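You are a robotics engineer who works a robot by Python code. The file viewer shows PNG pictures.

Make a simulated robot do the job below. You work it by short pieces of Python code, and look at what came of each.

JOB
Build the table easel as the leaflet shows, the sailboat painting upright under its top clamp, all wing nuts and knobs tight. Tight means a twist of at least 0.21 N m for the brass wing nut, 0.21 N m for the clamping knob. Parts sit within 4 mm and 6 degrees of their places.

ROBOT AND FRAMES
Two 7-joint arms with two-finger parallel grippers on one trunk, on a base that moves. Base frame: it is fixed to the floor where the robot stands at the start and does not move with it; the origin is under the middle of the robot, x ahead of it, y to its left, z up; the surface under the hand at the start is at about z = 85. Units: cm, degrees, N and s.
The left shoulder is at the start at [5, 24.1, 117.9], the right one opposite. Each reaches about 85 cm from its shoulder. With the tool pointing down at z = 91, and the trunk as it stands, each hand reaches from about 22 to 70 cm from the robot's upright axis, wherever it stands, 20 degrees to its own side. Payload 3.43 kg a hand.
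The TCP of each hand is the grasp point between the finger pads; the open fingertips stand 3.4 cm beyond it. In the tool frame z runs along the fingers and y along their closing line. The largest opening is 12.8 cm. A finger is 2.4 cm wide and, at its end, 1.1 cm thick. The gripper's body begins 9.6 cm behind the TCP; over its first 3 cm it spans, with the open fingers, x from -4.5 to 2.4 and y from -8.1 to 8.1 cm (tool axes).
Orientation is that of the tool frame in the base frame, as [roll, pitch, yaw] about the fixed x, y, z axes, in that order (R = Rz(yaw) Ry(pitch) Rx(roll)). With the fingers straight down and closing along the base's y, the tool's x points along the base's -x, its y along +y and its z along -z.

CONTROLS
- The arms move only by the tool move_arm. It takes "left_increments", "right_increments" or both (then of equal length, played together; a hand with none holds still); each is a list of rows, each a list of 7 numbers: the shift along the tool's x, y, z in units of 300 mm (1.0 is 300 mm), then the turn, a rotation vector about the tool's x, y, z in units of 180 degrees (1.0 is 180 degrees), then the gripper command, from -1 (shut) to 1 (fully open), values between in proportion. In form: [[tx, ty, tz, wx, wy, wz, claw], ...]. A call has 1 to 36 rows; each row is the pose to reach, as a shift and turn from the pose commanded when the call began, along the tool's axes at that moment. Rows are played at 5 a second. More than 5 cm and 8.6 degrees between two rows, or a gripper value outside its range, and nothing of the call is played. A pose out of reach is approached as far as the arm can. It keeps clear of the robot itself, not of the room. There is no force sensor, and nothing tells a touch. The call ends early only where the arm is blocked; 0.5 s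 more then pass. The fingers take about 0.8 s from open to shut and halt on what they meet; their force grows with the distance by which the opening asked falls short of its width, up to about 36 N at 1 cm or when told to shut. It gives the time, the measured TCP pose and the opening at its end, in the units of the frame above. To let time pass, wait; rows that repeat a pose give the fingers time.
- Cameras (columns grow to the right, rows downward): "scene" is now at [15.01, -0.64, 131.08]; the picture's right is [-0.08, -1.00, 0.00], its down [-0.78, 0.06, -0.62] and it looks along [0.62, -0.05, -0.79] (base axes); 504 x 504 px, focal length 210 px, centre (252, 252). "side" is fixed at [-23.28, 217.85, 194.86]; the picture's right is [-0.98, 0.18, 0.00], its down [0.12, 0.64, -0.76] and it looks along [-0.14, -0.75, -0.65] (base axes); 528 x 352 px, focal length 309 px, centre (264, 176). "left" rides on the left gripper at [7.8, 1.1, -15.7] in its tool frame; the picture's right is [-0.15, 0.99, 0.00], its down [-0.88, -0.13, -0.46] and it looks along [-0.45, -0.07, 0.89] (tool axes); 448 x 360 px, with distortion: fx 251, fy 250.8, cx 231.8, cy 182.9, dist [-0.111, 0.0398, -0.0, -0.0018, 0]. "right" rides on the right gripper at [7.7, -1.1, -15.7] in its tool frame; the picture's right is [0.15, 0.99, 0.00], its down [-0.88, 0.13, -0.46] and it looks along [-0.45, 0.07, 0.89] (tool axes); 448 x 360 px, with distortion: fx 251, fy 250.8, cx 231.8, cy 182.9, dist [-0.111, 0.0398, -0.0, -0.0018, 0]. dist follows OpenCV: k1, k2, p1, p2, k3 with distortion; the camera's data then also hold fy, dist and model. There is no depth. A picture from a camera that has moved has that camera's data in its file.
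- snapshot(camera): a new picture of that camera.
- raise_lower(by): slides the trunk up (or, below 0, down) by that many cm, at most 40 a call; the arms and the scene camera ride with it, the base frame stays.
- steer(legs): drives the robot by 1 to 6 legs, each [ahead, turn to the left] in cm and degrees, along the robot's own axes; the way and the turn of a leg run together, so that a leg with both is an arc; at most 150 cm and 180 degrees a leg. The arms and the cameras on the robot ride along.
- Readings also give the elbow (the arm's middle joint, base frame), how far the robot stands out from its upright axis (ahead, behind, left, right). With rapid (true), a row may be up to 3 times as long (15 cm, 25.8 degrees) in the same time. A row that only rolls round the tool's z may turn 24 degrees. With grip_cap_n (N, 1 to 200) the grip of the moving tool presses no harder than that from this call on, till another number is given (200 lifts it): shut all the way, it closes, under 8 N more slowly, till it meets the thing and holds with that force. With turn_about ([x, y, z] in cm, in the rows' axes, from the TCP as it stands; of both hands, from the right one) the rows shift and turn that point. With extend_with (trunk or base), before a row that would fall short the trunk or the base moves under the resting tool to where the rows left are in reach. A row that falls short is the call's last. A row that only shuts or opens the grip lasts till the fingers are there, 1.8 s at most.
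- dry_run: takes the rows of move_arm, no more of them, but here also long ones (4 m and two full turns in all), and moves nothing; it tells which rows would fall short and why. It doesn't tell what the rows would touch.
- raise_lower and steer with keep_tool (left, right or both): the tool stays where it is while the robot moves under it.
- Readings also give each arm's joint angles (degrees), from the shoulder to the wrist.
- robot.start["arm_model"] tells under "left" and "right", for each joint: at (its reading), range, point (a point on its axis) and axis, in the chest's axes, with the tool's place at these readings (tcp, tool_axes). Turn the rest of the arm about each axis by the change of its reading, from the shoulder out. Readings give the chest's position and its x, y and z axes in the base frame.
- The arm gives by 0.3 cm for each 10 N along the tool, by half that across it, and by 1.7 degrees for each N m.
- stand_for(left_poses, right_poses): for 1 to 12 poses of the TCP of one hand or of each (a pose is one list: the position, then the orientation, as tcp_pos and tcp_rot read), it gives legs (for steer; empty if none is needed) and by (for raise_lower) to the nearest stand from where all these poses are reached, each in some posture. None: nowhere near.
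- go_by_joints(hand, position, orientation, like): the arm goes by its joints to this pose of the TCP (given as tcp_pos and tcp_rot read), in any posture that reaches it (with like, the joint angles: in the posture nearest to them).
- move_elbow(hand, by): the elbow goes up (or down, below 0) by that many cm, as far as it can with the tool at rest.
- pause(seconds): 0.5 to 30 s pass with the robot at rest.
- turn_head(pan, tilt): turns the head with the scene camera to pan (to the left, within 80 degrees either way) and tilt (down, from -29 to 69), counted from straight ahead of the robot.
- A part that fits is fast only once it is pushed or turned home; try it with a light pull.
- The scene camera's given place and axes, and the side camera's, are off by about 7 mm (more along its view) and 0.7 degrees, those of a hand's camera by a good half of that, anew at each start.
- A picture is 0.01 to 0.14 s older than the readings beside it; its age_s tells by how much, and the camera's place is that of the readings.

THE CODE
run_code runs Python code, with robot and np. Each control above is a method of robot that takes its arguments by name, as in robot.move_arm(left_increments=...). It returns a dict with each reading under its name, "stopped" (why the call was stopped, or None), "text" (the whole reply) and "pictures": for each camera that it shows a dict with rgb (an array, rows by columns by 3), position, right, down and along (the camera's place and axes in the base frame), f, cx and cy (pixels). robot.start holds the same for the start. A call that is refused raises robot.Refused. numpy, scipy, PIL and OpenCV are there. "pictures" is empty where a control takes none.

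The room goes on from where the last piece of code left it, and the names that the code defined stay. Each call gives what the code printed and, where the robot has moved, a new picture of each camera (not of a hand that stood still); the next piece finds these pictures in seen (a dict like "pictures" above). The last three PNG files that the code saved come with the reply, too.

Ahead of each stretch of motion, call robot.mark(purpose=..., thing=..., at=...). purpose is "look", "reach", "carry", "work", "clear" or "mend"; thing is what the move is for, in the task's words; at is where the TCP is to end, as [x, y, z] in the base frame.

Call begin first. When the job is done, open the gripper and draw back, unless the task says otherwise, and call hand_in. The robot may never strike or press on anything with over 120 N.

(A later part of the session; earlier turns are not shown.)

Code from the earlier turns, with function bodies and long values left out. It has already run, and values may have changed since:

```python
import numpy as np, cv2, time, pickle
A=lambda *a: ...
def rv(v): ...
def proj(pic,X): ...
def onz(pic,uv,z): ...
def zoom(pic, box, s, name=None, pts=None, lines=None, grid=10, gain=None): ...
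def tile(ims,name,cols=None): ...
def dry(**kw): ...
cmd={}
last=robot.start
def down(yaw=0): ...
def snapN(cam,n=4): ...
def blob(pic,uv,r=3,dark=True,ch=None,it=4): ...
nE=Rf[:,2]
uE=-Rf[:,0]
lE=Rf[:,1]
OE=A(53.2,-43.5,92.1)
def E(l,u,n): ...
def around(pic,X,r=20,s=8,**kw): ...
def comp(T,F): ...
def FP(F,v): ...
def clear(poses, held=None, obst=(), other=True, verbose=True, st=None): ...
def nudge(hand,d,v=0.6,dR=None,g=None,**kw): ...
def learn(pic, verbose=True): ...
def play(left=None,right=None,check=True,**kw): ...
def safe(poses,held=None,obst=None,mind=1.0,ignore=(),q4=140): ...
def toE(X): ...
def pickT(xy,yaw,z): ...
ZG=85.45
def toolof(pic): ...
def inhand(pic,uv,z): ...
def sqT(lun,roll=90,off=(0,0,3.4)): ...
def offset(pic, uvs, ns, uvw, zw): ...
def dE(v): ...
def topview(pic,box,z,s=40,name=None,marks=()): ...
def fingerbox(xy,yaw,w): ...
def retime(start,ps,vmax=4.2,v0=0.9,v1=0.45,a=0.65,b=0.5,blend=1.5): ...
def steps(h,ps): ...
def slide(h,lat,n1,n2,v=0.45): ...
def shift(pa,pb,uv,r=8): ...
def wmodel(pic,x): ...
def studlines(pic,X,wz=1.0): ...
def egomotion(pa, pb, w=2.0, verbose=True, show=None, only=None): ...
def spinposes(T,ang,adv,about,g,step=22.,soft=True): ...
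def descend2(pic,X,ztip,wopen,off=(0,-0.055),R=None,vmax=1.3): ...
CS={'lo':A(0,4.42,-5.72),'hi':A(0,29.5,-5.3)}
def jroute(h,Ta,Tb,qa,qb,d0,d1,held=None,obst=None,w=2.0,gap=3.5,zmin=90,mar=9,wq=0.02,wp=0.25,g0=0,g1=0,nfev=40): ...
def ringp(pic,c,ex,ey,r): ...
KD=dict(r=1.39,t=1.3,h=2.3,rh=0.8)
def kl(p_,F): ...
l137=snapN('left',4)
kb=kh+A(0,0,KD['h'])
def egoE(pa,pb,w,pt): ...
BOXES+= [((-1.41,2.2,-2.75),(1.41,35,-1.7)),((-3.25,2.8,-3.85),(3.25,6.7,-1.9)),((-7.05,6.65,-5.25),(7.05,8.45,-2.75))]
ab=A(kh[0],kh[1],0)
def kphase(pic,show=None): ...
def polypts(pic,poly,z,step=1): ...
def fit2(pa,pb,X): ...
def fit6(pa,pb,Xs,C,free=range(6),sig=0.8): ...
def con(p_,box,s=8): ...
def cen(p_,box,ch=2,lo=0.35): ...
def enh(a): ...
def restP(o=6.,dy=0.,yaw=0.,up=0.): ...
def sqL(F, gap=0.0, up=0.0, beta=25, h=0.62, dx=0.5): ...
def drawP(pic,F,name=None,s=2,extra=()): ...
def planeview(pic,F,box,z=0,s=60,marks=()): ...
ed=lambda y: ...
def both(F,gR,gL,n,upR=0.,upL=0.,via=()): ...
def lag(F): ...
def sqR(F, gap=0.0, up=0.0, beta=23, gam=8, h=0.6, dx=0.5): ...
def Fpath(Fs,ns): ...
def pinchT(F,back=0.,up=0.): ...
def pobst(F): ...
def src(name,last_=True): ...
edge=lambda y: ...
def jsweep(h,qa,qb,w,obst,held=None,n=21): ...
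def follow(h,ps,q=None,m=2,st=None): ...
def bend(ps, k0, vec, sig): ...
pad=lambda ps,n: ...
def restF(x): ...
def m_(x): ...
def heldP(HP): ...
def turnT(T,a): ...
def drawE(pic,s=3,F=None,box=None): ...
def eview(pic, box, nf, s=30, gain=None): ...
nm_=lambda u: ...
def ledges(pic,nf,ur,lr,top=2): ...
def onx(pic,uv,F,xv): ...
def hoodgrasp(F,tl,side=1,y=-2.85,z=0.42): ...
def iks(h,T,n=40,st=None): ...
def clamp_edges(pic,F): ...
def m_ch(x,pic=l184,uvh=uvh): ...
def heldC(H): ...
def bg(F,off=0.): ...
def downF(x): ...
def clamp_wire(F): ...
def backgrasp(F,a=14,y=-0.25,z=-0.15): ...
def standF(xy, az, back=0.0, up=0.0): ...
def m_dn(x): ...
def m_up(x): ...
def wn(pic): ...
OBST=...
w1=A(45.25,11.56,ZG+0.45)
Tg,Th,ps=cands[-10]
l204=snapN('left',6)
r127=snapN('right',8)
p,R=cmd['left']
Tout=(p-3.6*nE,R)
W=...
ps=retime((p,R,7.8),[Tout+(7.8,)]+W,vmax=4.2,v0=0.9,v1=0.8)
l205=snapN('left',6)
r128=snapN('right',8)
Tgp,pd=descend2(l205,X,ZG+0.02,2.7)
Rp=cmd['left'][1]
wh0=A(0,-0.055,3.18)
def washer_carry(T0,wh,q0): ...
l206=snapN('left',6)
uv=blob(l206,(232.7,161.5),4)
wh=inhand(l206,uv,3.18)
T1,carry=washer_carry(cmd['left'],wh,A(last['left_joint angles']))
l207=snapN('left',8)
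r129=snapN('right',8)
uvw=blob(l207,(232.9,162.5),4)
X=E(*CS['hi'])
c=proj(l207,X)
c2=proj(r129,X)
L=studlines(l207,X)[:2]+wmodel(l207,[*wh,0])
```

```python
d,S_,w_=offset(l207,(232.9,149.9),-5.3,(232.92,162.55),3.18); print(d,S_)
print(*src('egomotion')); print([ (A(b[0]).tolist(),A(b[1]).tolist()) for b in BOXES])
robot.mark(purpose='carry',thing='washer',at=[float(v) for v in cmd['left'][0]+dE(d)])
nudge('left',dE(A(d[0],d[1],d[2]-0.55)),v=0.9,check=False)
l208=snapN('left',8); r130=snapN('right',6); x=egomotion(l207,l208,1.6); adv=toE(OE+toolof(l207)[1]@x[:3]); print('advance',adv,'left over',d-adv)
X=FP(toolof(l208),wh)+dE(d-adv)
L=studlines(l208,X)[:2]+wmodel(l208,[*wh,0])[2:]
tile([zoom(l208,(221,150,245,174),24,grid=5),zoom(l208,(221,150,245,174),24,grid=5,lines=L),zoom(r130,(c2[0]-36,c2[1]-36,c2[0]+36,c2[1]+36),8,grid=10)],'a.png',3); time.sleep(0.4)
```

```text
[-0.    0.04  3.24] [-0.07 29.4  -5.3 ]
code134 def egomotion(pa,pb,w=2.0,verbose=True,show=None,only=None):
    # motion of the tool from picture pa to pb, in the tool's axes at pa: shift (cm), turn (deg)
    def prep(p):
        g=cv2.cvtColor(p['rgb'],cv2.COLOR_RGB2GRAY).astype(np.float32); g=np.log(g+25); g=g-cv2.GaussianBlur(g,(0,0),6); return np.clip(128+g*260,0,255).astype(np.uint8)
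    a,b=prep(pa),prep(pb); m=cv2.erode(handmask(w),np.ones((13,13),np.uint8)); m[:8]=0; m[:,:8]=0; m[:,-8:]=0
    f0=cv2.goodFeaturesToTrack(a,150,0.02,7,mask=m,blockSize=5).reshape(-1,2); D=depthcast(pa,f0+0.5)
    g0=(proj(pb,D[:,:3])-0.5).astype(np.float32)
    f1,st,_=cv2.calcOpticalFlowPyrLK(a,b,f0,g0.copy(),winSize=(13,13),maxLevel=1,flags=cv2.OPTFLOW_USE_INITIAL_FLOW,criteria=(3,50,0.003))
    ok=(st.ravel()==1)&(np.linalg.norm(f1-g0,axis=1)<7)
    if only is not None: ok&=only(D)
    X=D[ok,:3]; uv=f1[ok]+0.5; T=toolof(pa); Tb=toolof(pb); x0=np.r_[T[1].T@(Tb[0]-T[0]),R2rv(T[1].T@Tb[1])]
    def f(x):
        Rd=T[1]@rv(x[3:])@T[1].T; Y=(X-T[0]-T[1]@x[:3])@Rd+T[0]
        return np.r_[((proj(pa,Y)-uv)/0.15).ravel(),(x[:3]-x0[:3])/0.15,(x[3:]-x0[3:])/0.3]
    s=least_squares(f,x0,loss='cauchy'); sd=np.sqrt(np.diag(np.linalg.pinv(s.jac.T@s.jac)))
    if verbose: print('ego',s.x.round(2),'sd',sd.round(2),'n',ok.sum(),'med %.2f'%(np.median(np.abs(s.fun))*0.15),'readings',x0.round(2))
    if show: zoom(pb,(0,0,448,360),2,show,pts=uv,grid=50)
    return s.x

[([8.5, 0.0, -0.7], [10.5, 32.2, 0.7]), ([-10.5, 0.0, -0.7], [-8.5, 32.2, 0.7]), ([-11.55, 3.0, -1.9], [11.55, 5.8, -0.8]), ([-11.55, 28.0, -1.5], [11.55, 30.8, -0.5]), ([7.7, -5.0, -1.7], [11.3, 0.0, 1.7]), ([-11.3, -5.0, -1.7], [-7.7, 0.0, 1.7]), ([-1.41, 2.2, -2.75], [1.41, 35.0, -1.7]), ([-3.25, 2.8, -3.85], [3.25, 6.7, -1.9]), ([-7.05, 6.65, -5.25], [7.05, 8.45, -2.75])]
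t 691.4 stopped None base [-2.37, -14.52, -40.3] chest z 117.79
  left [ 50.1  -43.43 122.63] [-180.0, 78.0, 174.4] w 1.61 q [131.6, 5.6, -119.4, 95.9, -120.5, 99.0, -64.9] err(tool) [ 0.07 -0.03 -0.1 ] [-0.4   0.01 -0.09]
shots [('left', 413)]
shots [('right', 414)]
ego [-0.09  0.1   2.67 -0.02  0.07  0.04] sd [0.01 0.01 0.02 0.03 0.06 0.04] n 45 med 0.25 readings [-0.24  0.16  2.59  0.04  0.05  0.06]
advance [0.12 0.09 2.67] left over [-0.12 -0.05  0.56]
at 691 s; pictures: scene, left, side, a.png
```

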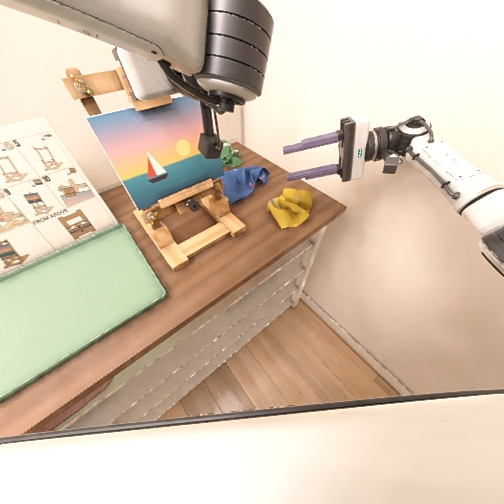

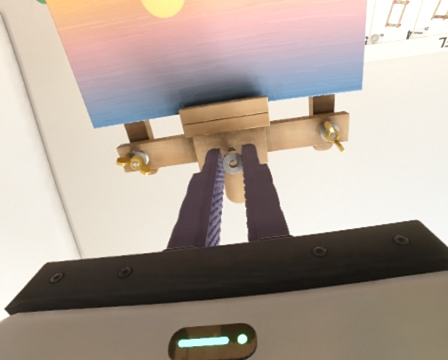

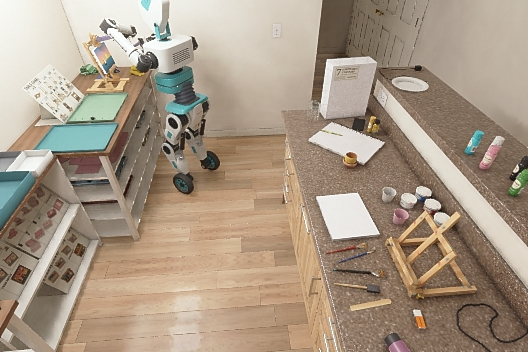

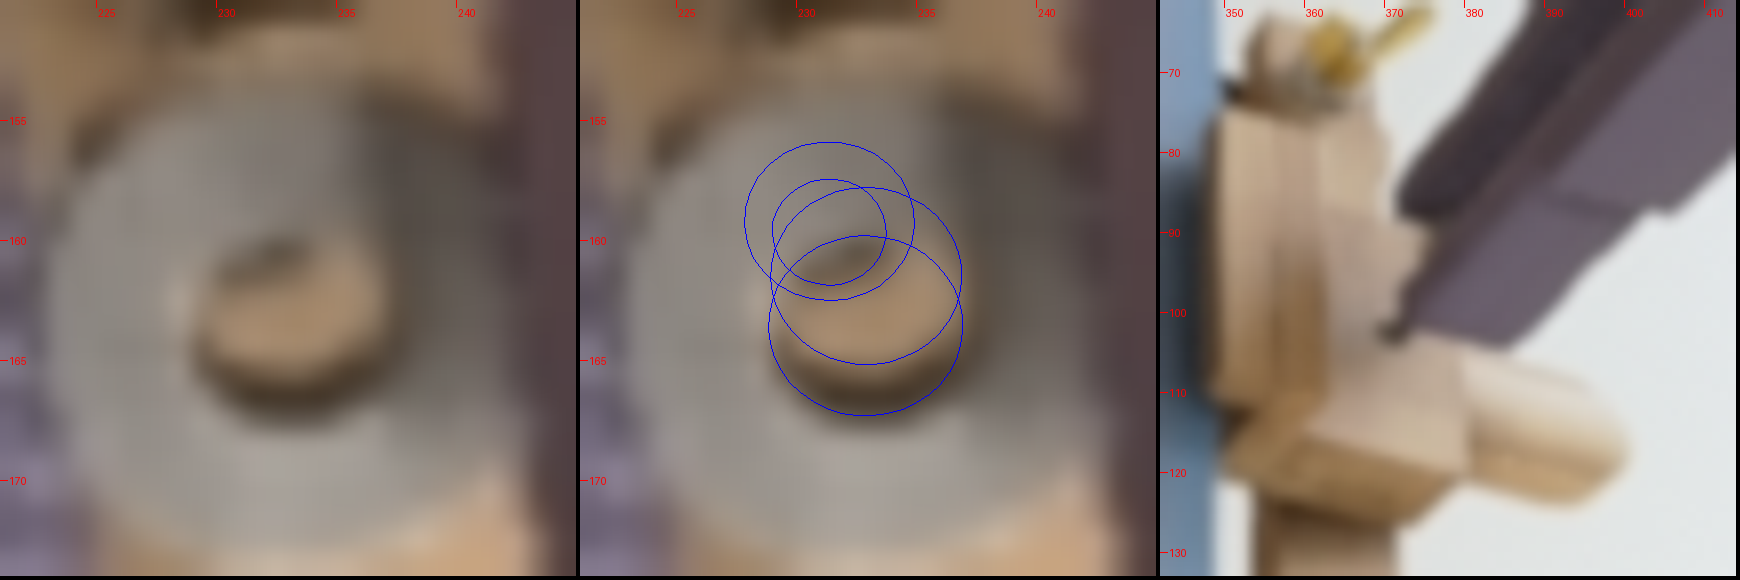

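```python
BOXES+=[((-11.4,7.7,-4.05),(11.5,25.4,-2.6)),((-3.3,27.0,-3.56),(3.2,30.95,-1.9)),((-3.57,24.8,-5.03),(3.47,27.1,-2.4))]
left_=d-adv
robot.mark(purpose='work',thing='washer',at=[float(v) for v in cmd['left'][0]+2.1*nE])
play(left=slide('left',(-0.11,-0.07),0.05,0.85,v=0.3),check=False)
l209=snapN('left',8); r131=snapN('right',8); a1=egoE(l208,l209,1.6,wh); print('advance',a1,'left',left_-a1,'easel',shift(r129,r131,(368,155),8))
X=FP(toolof(l209),wh)+dE(left_-a1)
L=studlines(l209,X)[:2]+wmodel(l209,[*wh,0])[2:]
tile([zoom(l209,(221,150,245,174),24,grid=5),zoom(l209,(221,150,245,174),24,grid=5,lines=L),zoom(r131,(c2[0]-36,c2[1]-36,c2[0]+36,c2[1]+36),8,grid=10)],'a.png',3); time.sleep(0.4)
```

```text
t 692.6 stopped None base [-2.37, -14.52, -40.3] chest z 117.79
  left [ 50.95 -43.66 122.37] [179.9, 78.0, 174.3] w 1.61 q [131.0, 5.8, -120.1, 94.9, -121.3, 98.0, -65.3] err(tool) [ 0.07 -0.06 -0.05] [-0.4   0.01 -0.07]
shots [('left', 415)]
shots [('right', 416)]
ego [ 0.07 -0.14  0.91 -0.01  0.01  0.02] sd [0.01 0.01 0.01 0.02 0.04 0.02] n 52 med 0.12 readings [ 0.17 -0.22  0.92  0.01  0.04  0.06]
advance [-0.13 -0.07  0.91] left [ 0.01  0.02 -0.34] easel [ 0.19 -0.19]
at 693 s; pictures: scene, left, side, a.png
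```

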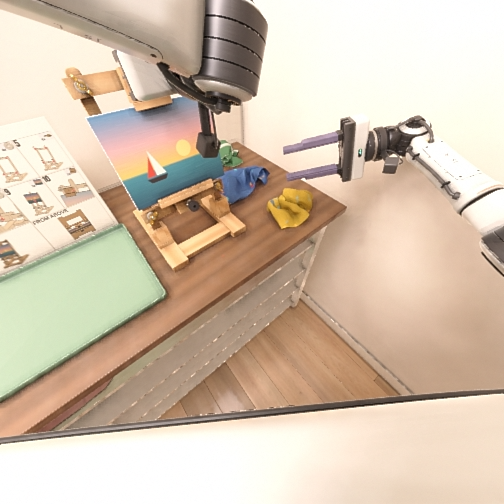

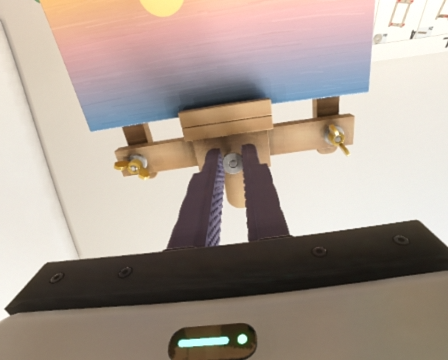

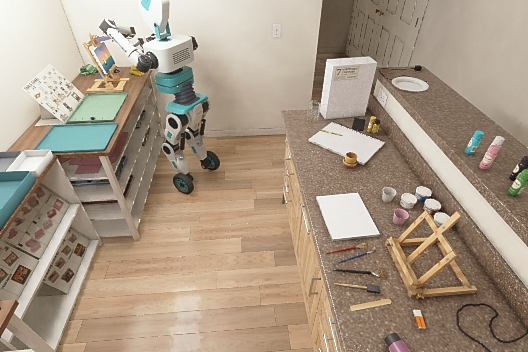

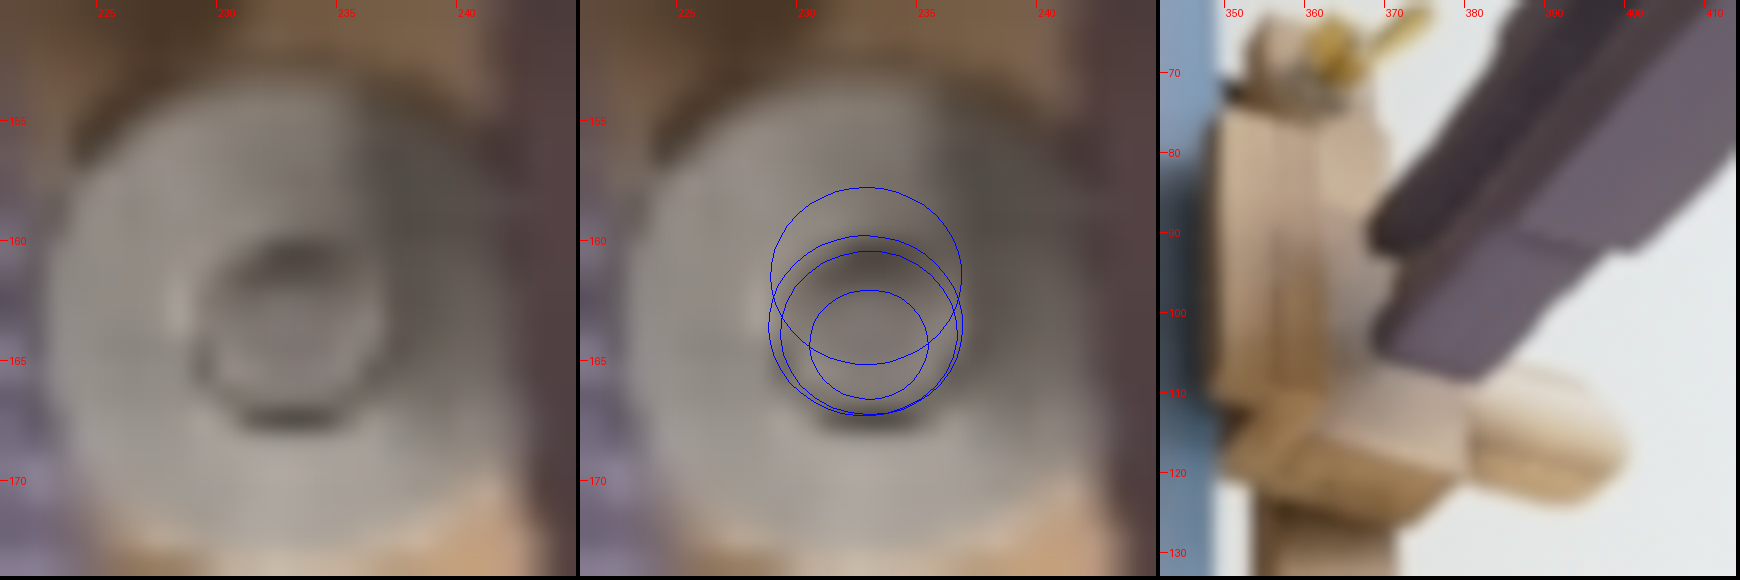

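```python
nudge('left',dE(A(0,0.0,1.2)),v=0.4,check=False)
l210=snapN('left',8); r132=snapN('right',8); a2=egoE(l209,l210,1.6,wh); print('advance',a2,'left',left_-a1-a2,'easel',shift(r131,r132,(368,155),8),'hood',shift(r131,r132,(352,108),5),'mast top',shift(r131,r132,(396,117),6))
X=FP(toolof(l210),wh)+dE(left_-a1-a2)
L=studlines(l210,X)[:2]+wmodel(l210,[*wh,0])[2:]
tile([zoom(l210,(218,147,248,177),19,grid=5),zoom(l210,(218,147,248,177),19,grid=5,lines=L),zoom(r132,(c2[0]-36,c2[1]-36,c2[0]+36,c2[1]+36),8,grid=10)],'a.png',3); time.sleep(0.4)
```

```text
t 693.9 stopped None base [-2.37, -14.52, -40.3] chest z 117.79
  left [ 51.98 -43.64 122.24] [-179.7, 78.1, 174.3] w 1.6 q [130.4, 6.4, -121.0, 94.1, -122.3, 96.7, -65.8] err(tool) [-0.01  0.07 -0.22] [-0.   -0.09 -0.07]
shots [('left', 417)]
shots [('right', 418)]
ego [-0.05 -0.01  1.    0.13 -0.12  0.  ] sd [0.01 0.   0.01 0.02 0.04 0.02] n 54 med 0.12 readings [-0.18 -0.    0.97  0.07 -0.16  0.03]
advance [-0.01  0.06  1.  ] left [ 0.02 -0.04 -1.34] easel [-0.56  0.59] hood [-0.38  0.49] mast top [-1.01  0.48]
at 694 s; pictures: scene, left, side, a.png
```

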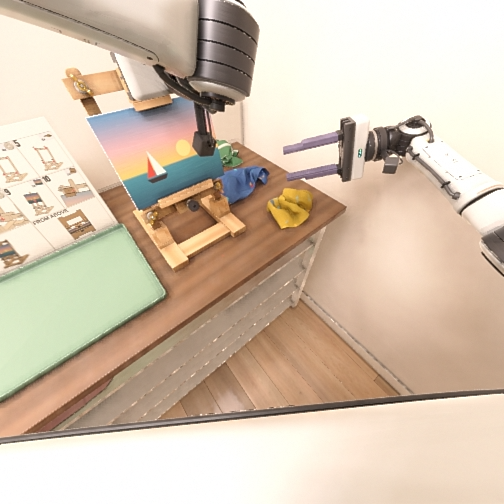

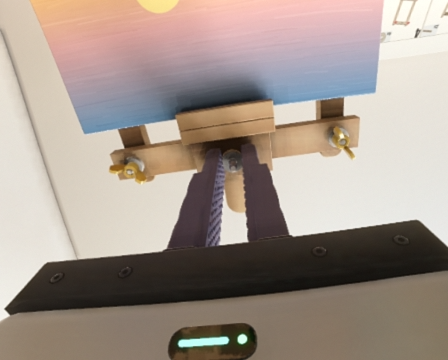

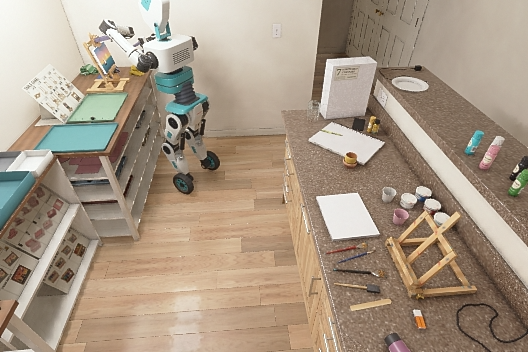

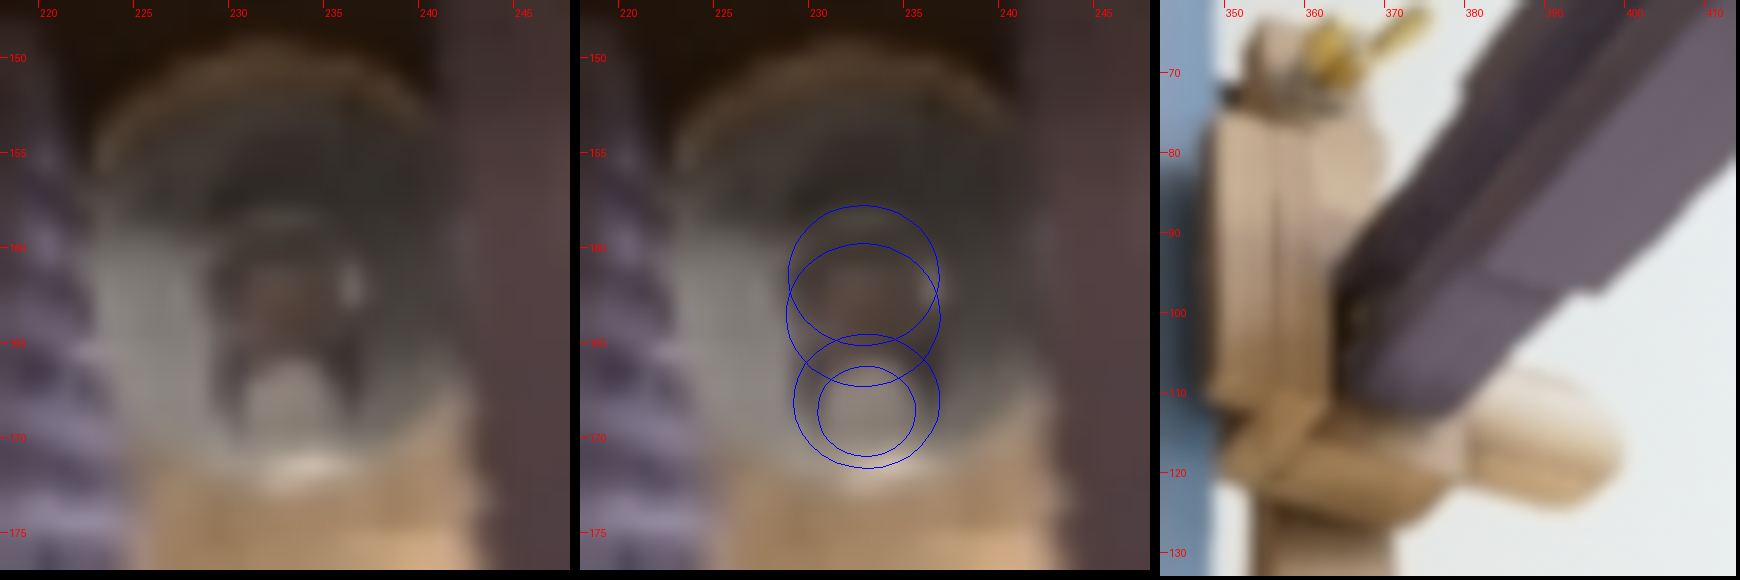

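```python
p,R=cmd['left']; Trel=(p-0.2*nE-0.08*uE,R)
robot.mark(purpose='clear',thing='washer',at=[float(v) for v in Trel[0]])
r=play(left=[(Trel[0],Trel[1],0.),(Trel[0],Trel[1],2.9)],check=False)
l211=snapN('left',8); r133=snapN('right',8); a3=egoE(l210,l211,2.9,wh); print('advance',a3,'left',left_-a1-a2-a3,'easel',shift(r131,r133,(368,155),8),'hood',shift(r131,r133,(352,108),5),'mast top',shift(r131,r133,(396,117),6))
X=FP(toolof(l211),wh)+dE(left_-a1-a2-a3)
def wring(pic,X,back):
    return [ringp(pic,X+nE*k,lE,uE,rr) for k,rr in((back-0.45,0.92),(back,0.92),(back-0.45,0.34))]
L=studlines(l211,X)[:2]+wring(l211,X,1.74)
tile([zoom(l211,(218,145,248,175),19,grid=5,gain=1.4),zoom(l211,(218,145,248,175),19,grid=5,lines=L,gain=1.4),zoom(r133,(c2[0]-36,c2[1]-36,c2[0]+36,c2[1]+36),8,grid=10)],'a.png',3); time.sleep(0.4)
```

```text
t 694.8 stopped None base [-2.37, -14.52, -40.3] chest z 117.79
  left [ 51.83 -43.69 121.98] [-179.8, 78.1, 174.3] w 2.9 q [130.3, 6.3, -121.0, 94.3, -122.3, 96.9, -65.4] err(tool) [ 0.19  0.01 -0.11] [-0.1  -0.09 -0.07]
shots [('left', 419)]
shots [('right', 420)]
ego [ 0.24 -0.01 -0.   -0.05  0.04  0.01] sd [0.01 0.   0.01 0.02 0.03 0.02] n 57 med 0.10 readings [ 0.28 -0.04  0.18 -0.04  0.05 -0.07]
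advance [-0.   -0.24 -0.  ] left [ 0.02  0.2  -1.34] easel [-0.34  0.16] hood [-0.    0.27] mast top [-0.14  0.09]
Traceback (most recent call last):
  File "code402", line 9, in <module>
    tile([zoom(l211,(218,145,248,175),19,grid=5,gain=1.4),zoom(l211,(218,145,248,175),19,grid=5,lines=L,gain=1.4),zoom(r133,(c2[0]-36,c2[1]-36,c2[0]+36,c2[1]+36),8,grid=10)],'a.png',3); time.sleep(0.4)
          ~~~~^^^^^^^^^^^^^^^^^^^^^^^^^^^^^^^^^^^^^^^^^^^
TypeError: 'float' object is not subscriptable
at 695 s; pictures: scene, left, side
```

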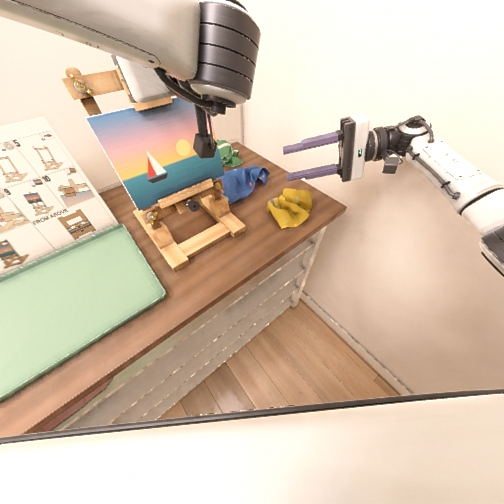

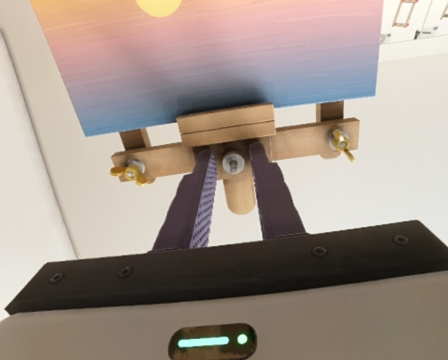

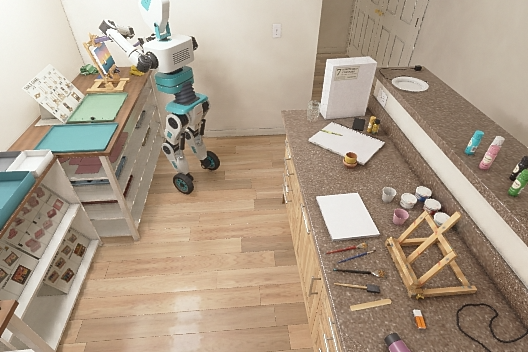

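```python
tile([zoom(l211,(218,147,248,177),19,grid=5),zoom(l211,(218,147,248,177),19,grid=5,lines=L),zoom(r133,(c2[0]-36,c2[1]-36,c2[0]+36,c2[1]+36),8,grid=10)],'a.png',3); time.sleep(0.4)
```

```text
at 695 s; pictures: a.png
```

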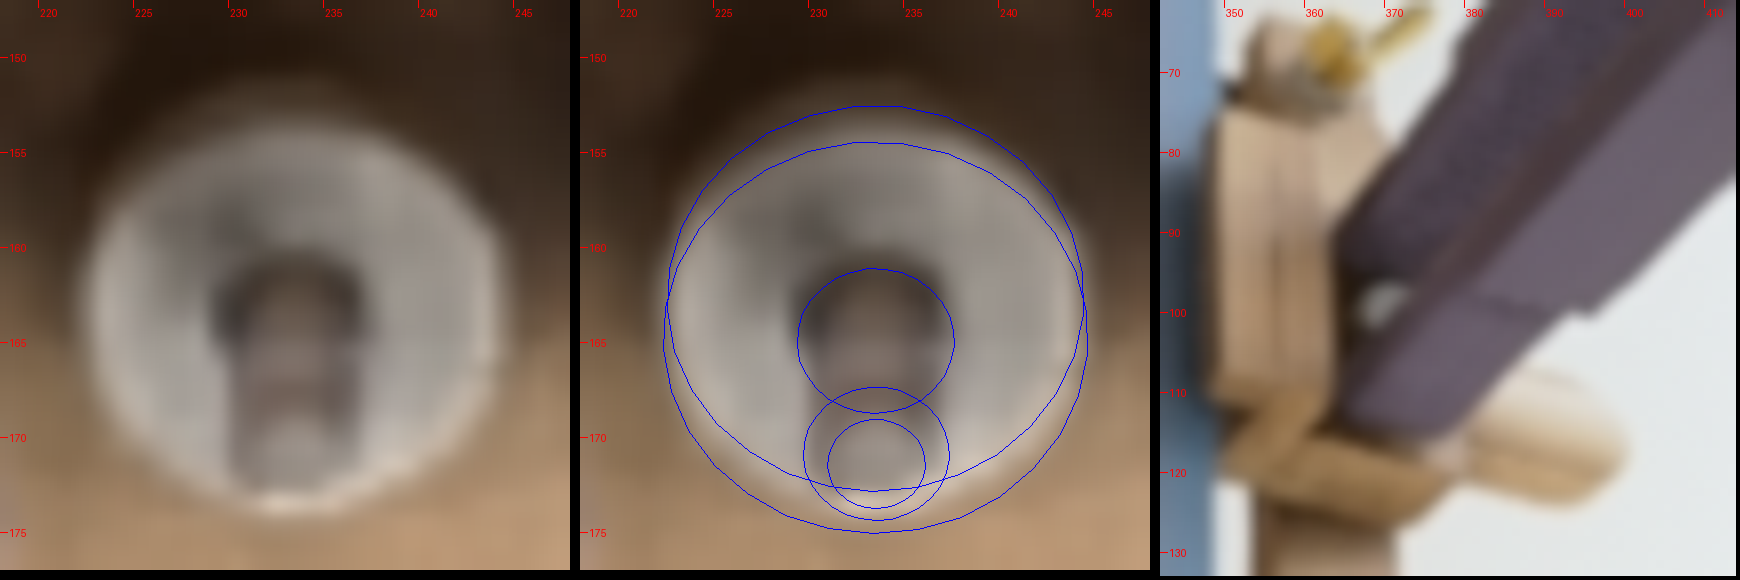

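```python
learn(l211)
print(*src('spinposes')); print(*src('dry'))
p,R=cmd['left']; Tk=(p-2.3*nE,R)
ps=[Tk+(2.9,)]+spinposes(Tk,-228,0,ab,2.9); ps+=spinposes(ps[-1][:2],330,0,ab,2.9); print(len(ps)); print(dry(left=ps)[:700])
w=clear({'left':ps},None,OBST)
k1=A(56.79,11.59,87.66)
Tg=pickT(k1,88.4,k1[2]-0.8); Th=(Tg[0]+A(0,0,3.0),Tg[1]); print(iks('left',Tg))
```

```text
learn [ 0.02  0.   -0.01  0.01 -0.01  0.03] err now [ 0.08  0.   -0.01] [-0.21 -0.02  0.02]
code136 def spinposes(T,ang,adv,about,g,step=22.,soft=True):
    n=1
    while True:
        w=np.minimum(1,np.minimum(np.arange(1,n+1),np.arange(n,0,-1))/(2 if soft else 1))
        if w.sum()*step>=abs(ang): break
        n+=1
    s=np.cumsum(w)/w.sum(); c=FP(T,about); out=[]
    for k in s:
        Rk=T[1]@rv([0,0,ang*k]); out.append((c+T[1][:,2]*adv*k-Rk@A(about),Rk,g))
    return out

code5 def dry(**kw):
    a={h+'_increments':torows(h,ps[:36] if len(ps)<=36 else [ps[int(i)] for i in np.linspace(0,len(ps)-1,36)]) for h,ps in kw.items()}
    r=robot.dry_run(**a); return r['text']

29
every row is in reach
rows 29 ik {'left': 0.01} closest [((0.9, 4), ('left', 'finger', 'hood')), ((0.9, 6), ('left', 'finger', 'cstud')), ((2.1, 3), ('left', 'finger', 'clamp')), ((2.5, 28), ('left', 'finger', 'mast')), ((2.6, 27), ('left', 'finger', 'paint')), ((3.4, 0), ('left', 'finger', 'xtop'))]
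   left q end [ 148.   -8. -138.   96. -101.   79. -159.] min [ 115.   -8. -138.   96. -139.   79. -159.] max [ 148.   11. -100.   96. -101.  113.  151.]
{(-1, 1): (23, [101.0, 106.0, -105.0, 102.0, 86.0, -86.0, 125.0], [32.0, 28.0, 116.0]), (1, -1): (23, [-2.0, 124.0, -43.0, 102.0, -54.0, 46.0, -68.0], [36.0, 19.0, 134.0]), (-1, -1): (23, [81.0, 6.0, 91.0, 102.0, -81.0, -92.0, 21.0], [43.0, -15.0, 113.0]), (1, 1): (15, [73.0, 6.0, 85.0, 102.0, 105.0, 100.0, -157.0], [43.0, -15.0, 109.0])}
at 695 s; pictures: scene, side
```

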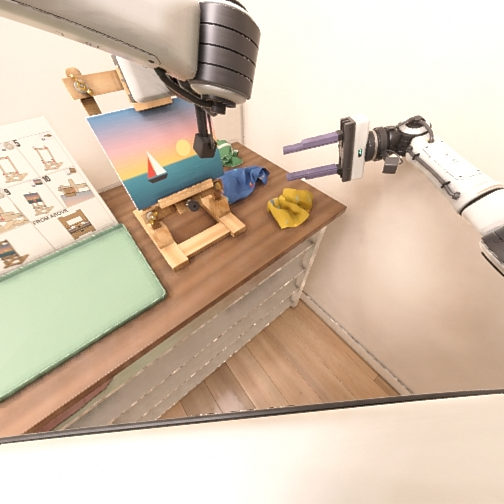

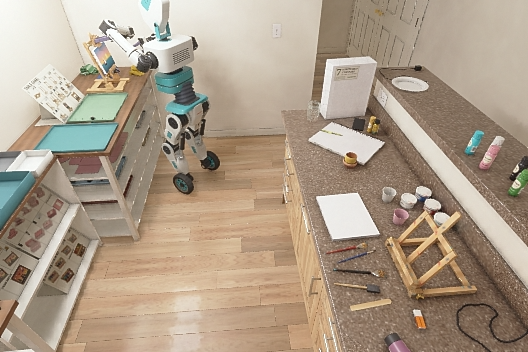

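```python
p,R=cmd['left']; Tout=(p-3.0*nE,R)
W=jroute('left',Tout,Th,A(last['left_joint angles']),np.array([100,106,-104,104,-94,86,-55.]),-3*nE+1.5*lE,(0,0,4),w=3.9,g0=2.9,g1=3.9)
ps=retime((p,R,2.9),[Tout+(2.9,)]+W,vmax=4.2,v0=0.9,v1=0.8); print(len(ps),steps('left',ps))
safe({'left':ps[3:]},None,None,1.5)
robot.mark(purpose='reach',thing='clamping knob',at=[float(v) for v in Th[0]])
r=play(left=ps)
l212=snapN('left',6); r134=snapN('right',8); s55=snapN('scene',6); learn(l212)
FK=(k1,rv([0,0,-1.6])); uv=blob(l212,proj(l212,k1),6); X=onz(l212,uv,k1[2]); print(uv,X)
tile([around(l212,k1,r=36,s=8,grid=5),around(l212,k1,r=36,s=8,grid=5,lines=kl(l212,(X,FK[1]))),zoom(r134,(c2[0]-36,c2[1]-36,c2[0]+36,c2[1]+36),8,grid=10)],'a.png',3)
topview(l212,(50,5,63,18),87.0,60,'b.png',marks=fingerbox(X[:2],88.4,3.7)); time.sleep(0.4)
```

```text
jroute cost 144 length 67 q mid [ 128.   54. -114.  126. -102.  106.  -31.]
21 (np.float64(4.159028920901857), np.float64(7.562954859873836))
rows 18 ik {'left': 0.02} closest [((3.4, 0), ('left', 'finger', 'hood')), ((3.7, 3), ('left', 'finger', 'paint')), ((4.1, 0), ('left', 'finger', 'cstud')), ((4.4, 17), ('left', 'finger', 'table')), ((4.9, 0), ('left', 'finger', 'clamp')), ((5.3, 0), ('left', 'finger', 'nutTL'))]
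   left q end [ 130.  110. -119.  102. -101.  101.  -56.] min [ 129.   10. -119.  102. -113.  101.  -56.] max [ 133.  110. -112.  128. -100.  110.  -31.]
t 699.6 stopped None base [-2.37, -14.52, -40.3] chest z 117.77
  left [56.71 11.59 93.25] [-179.9, -0.1, -91.5] w 3.9 q [123.1, 108.7, -115.0, 102.4, -98.5, 98.5, -55.7] err(tool) [0.   0.08 0.01] [ 0.1  0.1 -0.1]
shots [('left', 421)]
shots [('right', 422)]
shots [('scene', 423)]
learn [ 0.02  0.    0.02  0.01 -0.02 -0.  ] err now [0.04 0.   0.05] [ 0.14  0.03 -0.04]
[233.21 152.19] [56.9  11.72 87.66]
at 700 s; pictures: scene, left, side, a.png, b.png
```

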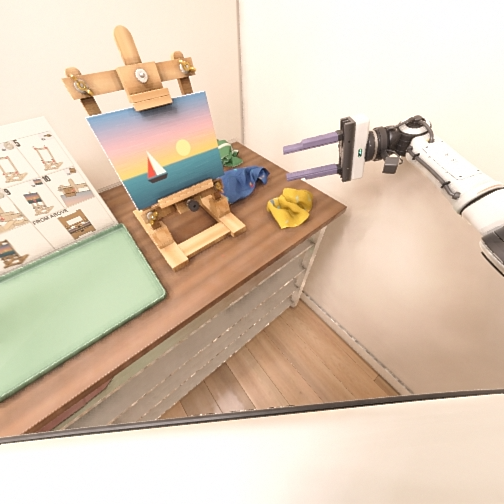

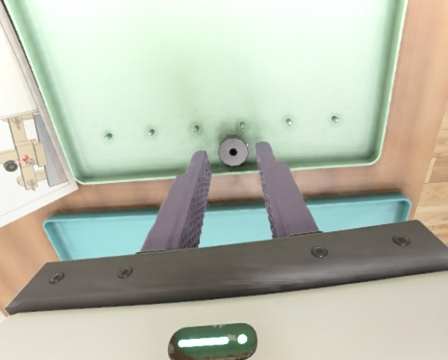

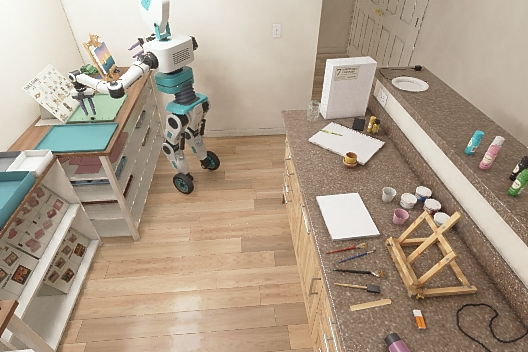

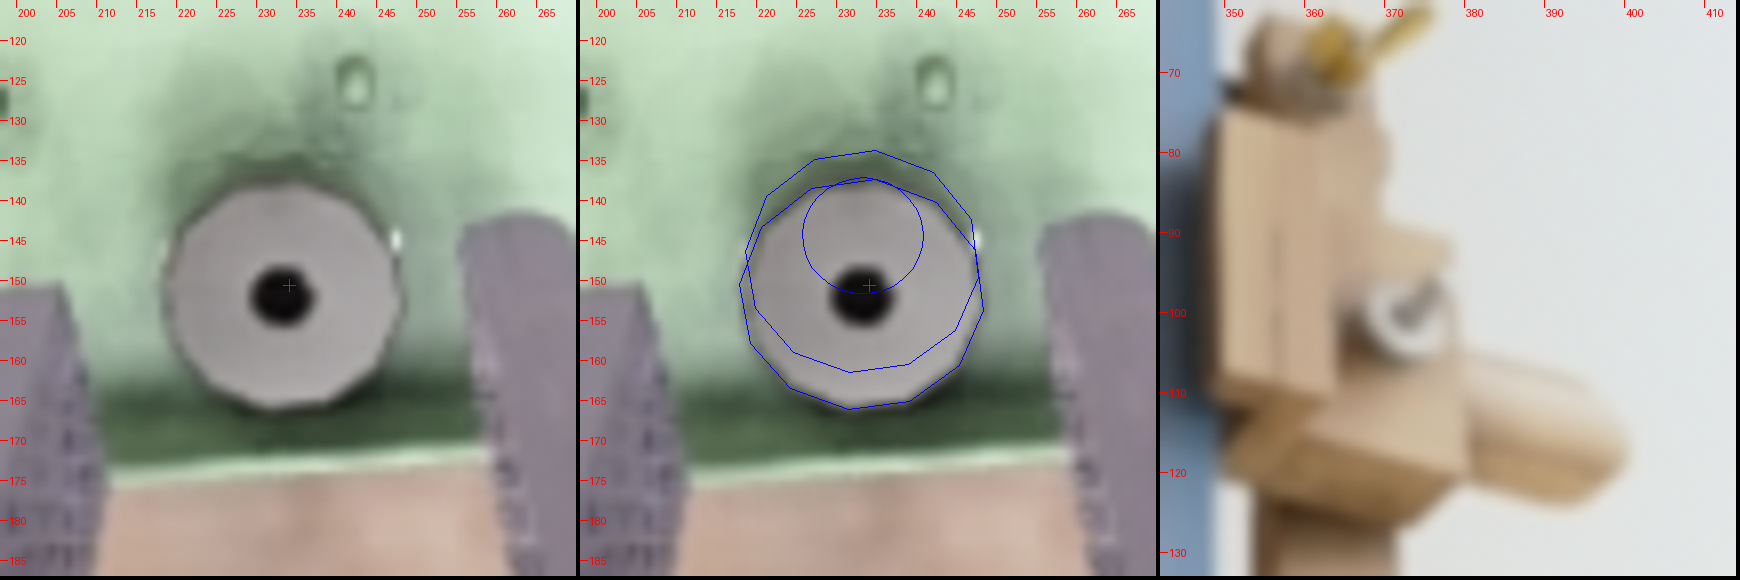

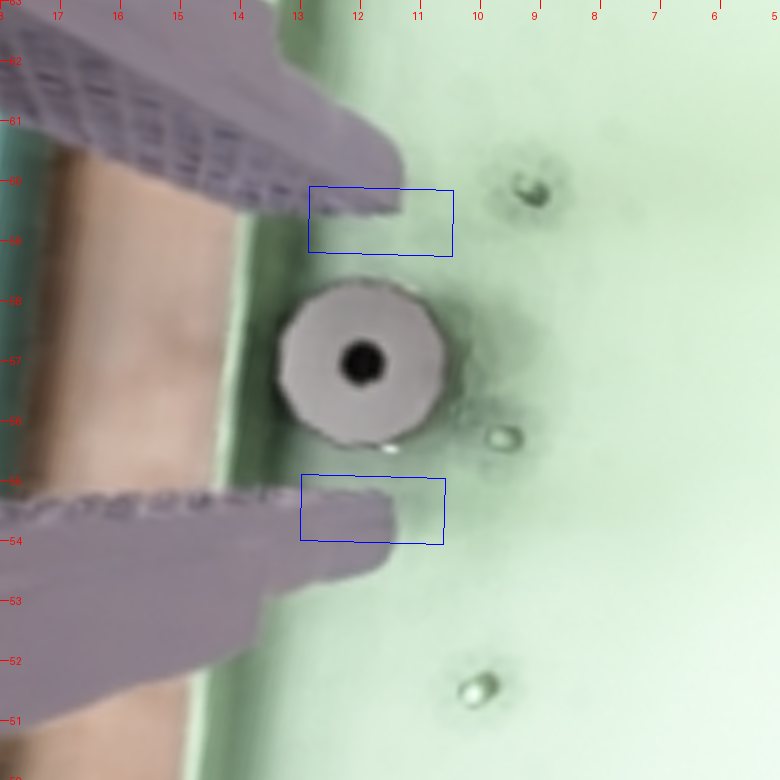

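```python
Tgp,pd=descend2(l212,X,k1[2]-0.80-0.03,3.7,R=down(89.0))
def knob_carry(T0,kb,q0,roll=-90):
    T1=sqT(CS['hi']+A(0,0,-3.9),roll,kb); Tu=(T0[0]+A(0,0,3.0),T0[1])
    W=jroute('left',Tu,T1,q0,np.array([135,3,-120,102,-114,100,-63.-roll]),(0,0,4),-4*nE+1.5*lE,w=2.8,g0=0,g1=0,held=[((0,0,3),(0,0,4.2),1.4)])
    return T1,retime((T0[0],T0[1],0.),[Tu+(0.,)]+W,vmax=3.8,v0=0.9,v1=0.8)
T1,carry=knob_carry((Tgp,down(89.0)),kb,A(last['left_joint angles']))
print(len(pd),len(carry)); t=dry(left=pd[:-1]+[(k[0],k[1],3.7) for k in carry]); print(t[:400]); w=clear({'left':pd+carry},{'left':[((0,0,3),(0,0,4.2),1.4)]},OBST)
assert 'every row is in reach' in t
robot.mark(purpose='reach',thing='clamping knob',at=[float(v) for v in Tgp])
r=play(left=pd,grip_cap_n=200)
l213=snapN('left',6)
uv=blob(l213,(232.7,164.5),6); T=toolof(l213); Xk=onz(l213,uv,k1[2]); kh2=T[1].T@(Xk-T[0]); print(uv,kh2,'tip z',FP(T,(0,0,3.4))[2],kphase(l213))
HK2=(kh2,rv([180,0,0]))
tile([zoom(l213,(205,135,261,191),10,grid=5),zoom(l213,(205,135,261,191),10,grid=5,lines=kl(l213,comp(T,HK2))),zoom(l137,(205,135,261,191),10,grid=5)],'a.png',3); time.sleep(0.4)
```

```text
jroute cost 109 length 64 q mid [ 125.   67. -104.  135. -105.  101.    9.]
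5 21
every row is in reach
rows 26 ik {'left': 0.02} closest [((-0.7, 3), ('left', 'held', 'table')), ((1.3, 3), ('left', 'finger', 'table')), ((2.7, 25), ('left', 'held', 'cstud')), ((3.4, 20), ('left', 'held', 'paint')), ((4.0, 22), ('left', 'held', 'hood')), ((4.8, 25), ('left', 'finger', 'cstud'))]
   left q end [ 130.    4. -111.   99. -121.  109.   25.] min [ 122.    4. -119.   99. -121.   93.  -56.] max [ 130.  109. -106.  135.  -98.  110.   28.]
t 701.2 stopped None base [-2.37, -14.52, -40.3] chest z 117.77
  left [56.68 11.75 90.07] [179.9, 0.1, -91.0] w 2.61 q [120.7, 108.8, -118.6, 101.7, -99.2, 92.7, -55.5] err(tool) [-0.03  0.13  0.16] [-0.1 -0.1 -0. ]
shots [('left', 424)]
[232.53 163.4 ] [ 0.05 -0.05  2.59] tip z 86.84629303787445 (np.float64(10.8), np.float64(0.028))
at 701 s; pictures: scene, left, side, a.png
```

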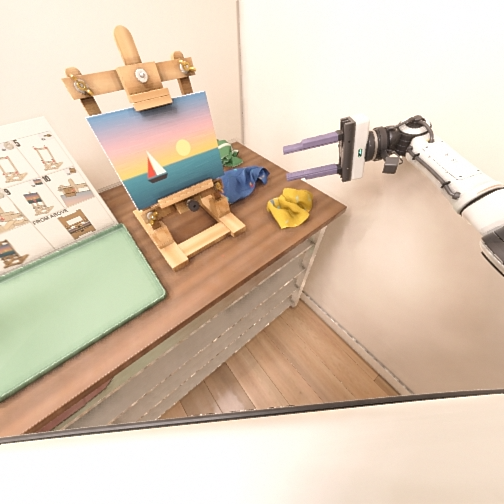

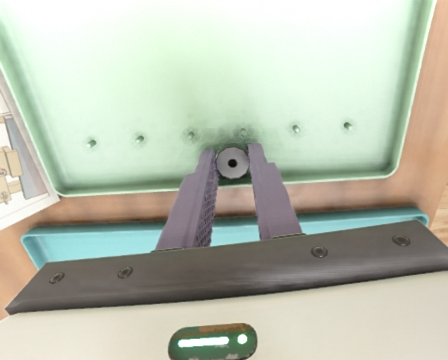

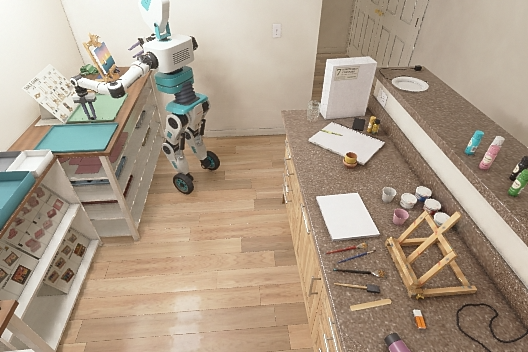

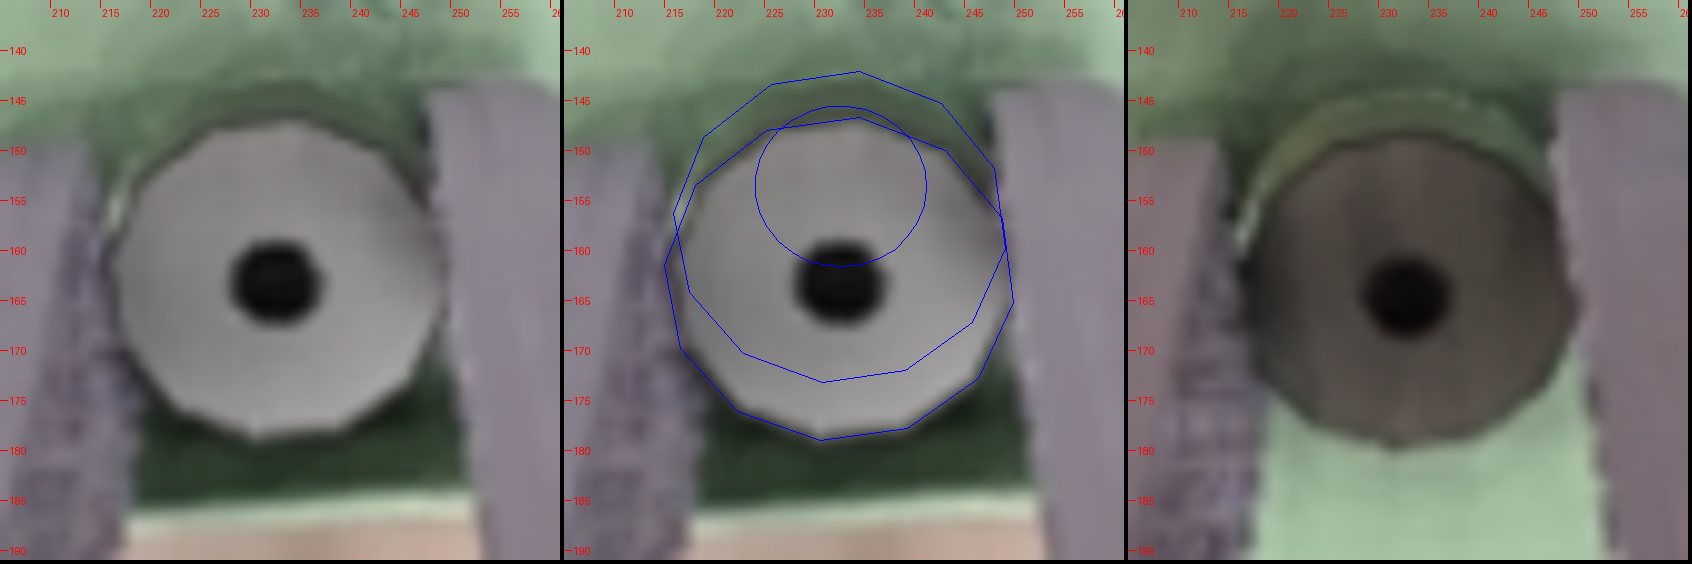

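```python
kh2=A(0.04,-0.05,2.60); HK2=(kh2,rv([180,0,0])); kb2=kh2+A(0,0,KD['h'])
T1,carry=knob_carry(cmd['left'],kb2,A(last['left_joint angles']))
print(len(carry),steps('left',carry)); safe({'left':carry[2:]},{'left':[((0,0,3),(0,0,4.2),1.4)]},None,1.5,ignore=('table',))
robot.mark(purpose='carry',thing='clamping knob',at=[float(v) for v in T1[0]])
r=play(left=carry,check=False)
l214=snapN('left',8); r135=snapN('right',8); learn(l214)
X=E(-0.07,29.4,-5.3); F=comp(toolof(l214),HK2); print('knob px',blob(l214,(232.5,163.4),6),proj(l214,X))
L=studlines(l214,X,1.29)[:3]+kl(l214,F)[:2]+wring(l214,X,1.74)[:1]
tile([zoom(l214,(205,122,261,184),10,grid=5),zoom(l214,(205,122,261,184),10,grid=5,lines=L),zoom(r135,(c2[0]-26,c2[1]-46,c2[0]+46,c2[1]+26),8,grid=10,pts=[proj(r135,X),proj(r135,FP(toolof(l214),kb2))])],'a.png',3); time.sleep(0.4)
```

```text
jroute cost 108 length 64 q mid [ 125.   67. -105.  135. -105.  101.    9.]
21 (np.float64(3.7942378295321015), np.float64(5.239762045707762))
rows 19 ik {'left': 0.02} closest [((2.7, 18), ('left', 'held', 'cstud')), ((3.4, 13), ('left', 'held', 'paint')), ((3.6, 0), ('left', 'held', 'table')), ((4.0, 15), ('left', 'held', 'hood')), ((4.8, 18), ('left', 'finger', 'cstud')), ((4.9, 18), ('left', 'held', 'clamp'))]
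   left q end [ 129.    5. -110.   99. -121.  109.   25.] min [ 123.    5. -113.   99. -121.   98.  -53.] max [ 130.  108. -105.  135.  -98.  111.   28.]
t 705.9 stopped None base [-2.37, -14.52, -40.3] chest z 117.77
  left [ 45.11 -42.91 123.63] [-101.8, 0.1, -96.2] w 2.61 q [138.7, 0.3, -119.9, 99.3, -111.4, 99.5, 29.6] err(tool) [ 0.04  0.17 -0.21] [0.2  0.14 0.13]
shots [('left', 425)]
shots [('right', 426)]
learn [-0.01 -0.   -0.02  0.01 -0.01 -0.02] err now [-0.04 -0.   -0.09] [0.05 0.22 0.22]
knob px [231.59 165.19] [232.28 140.74]
at 706 s; pictures: scene, left, side, a.png
```

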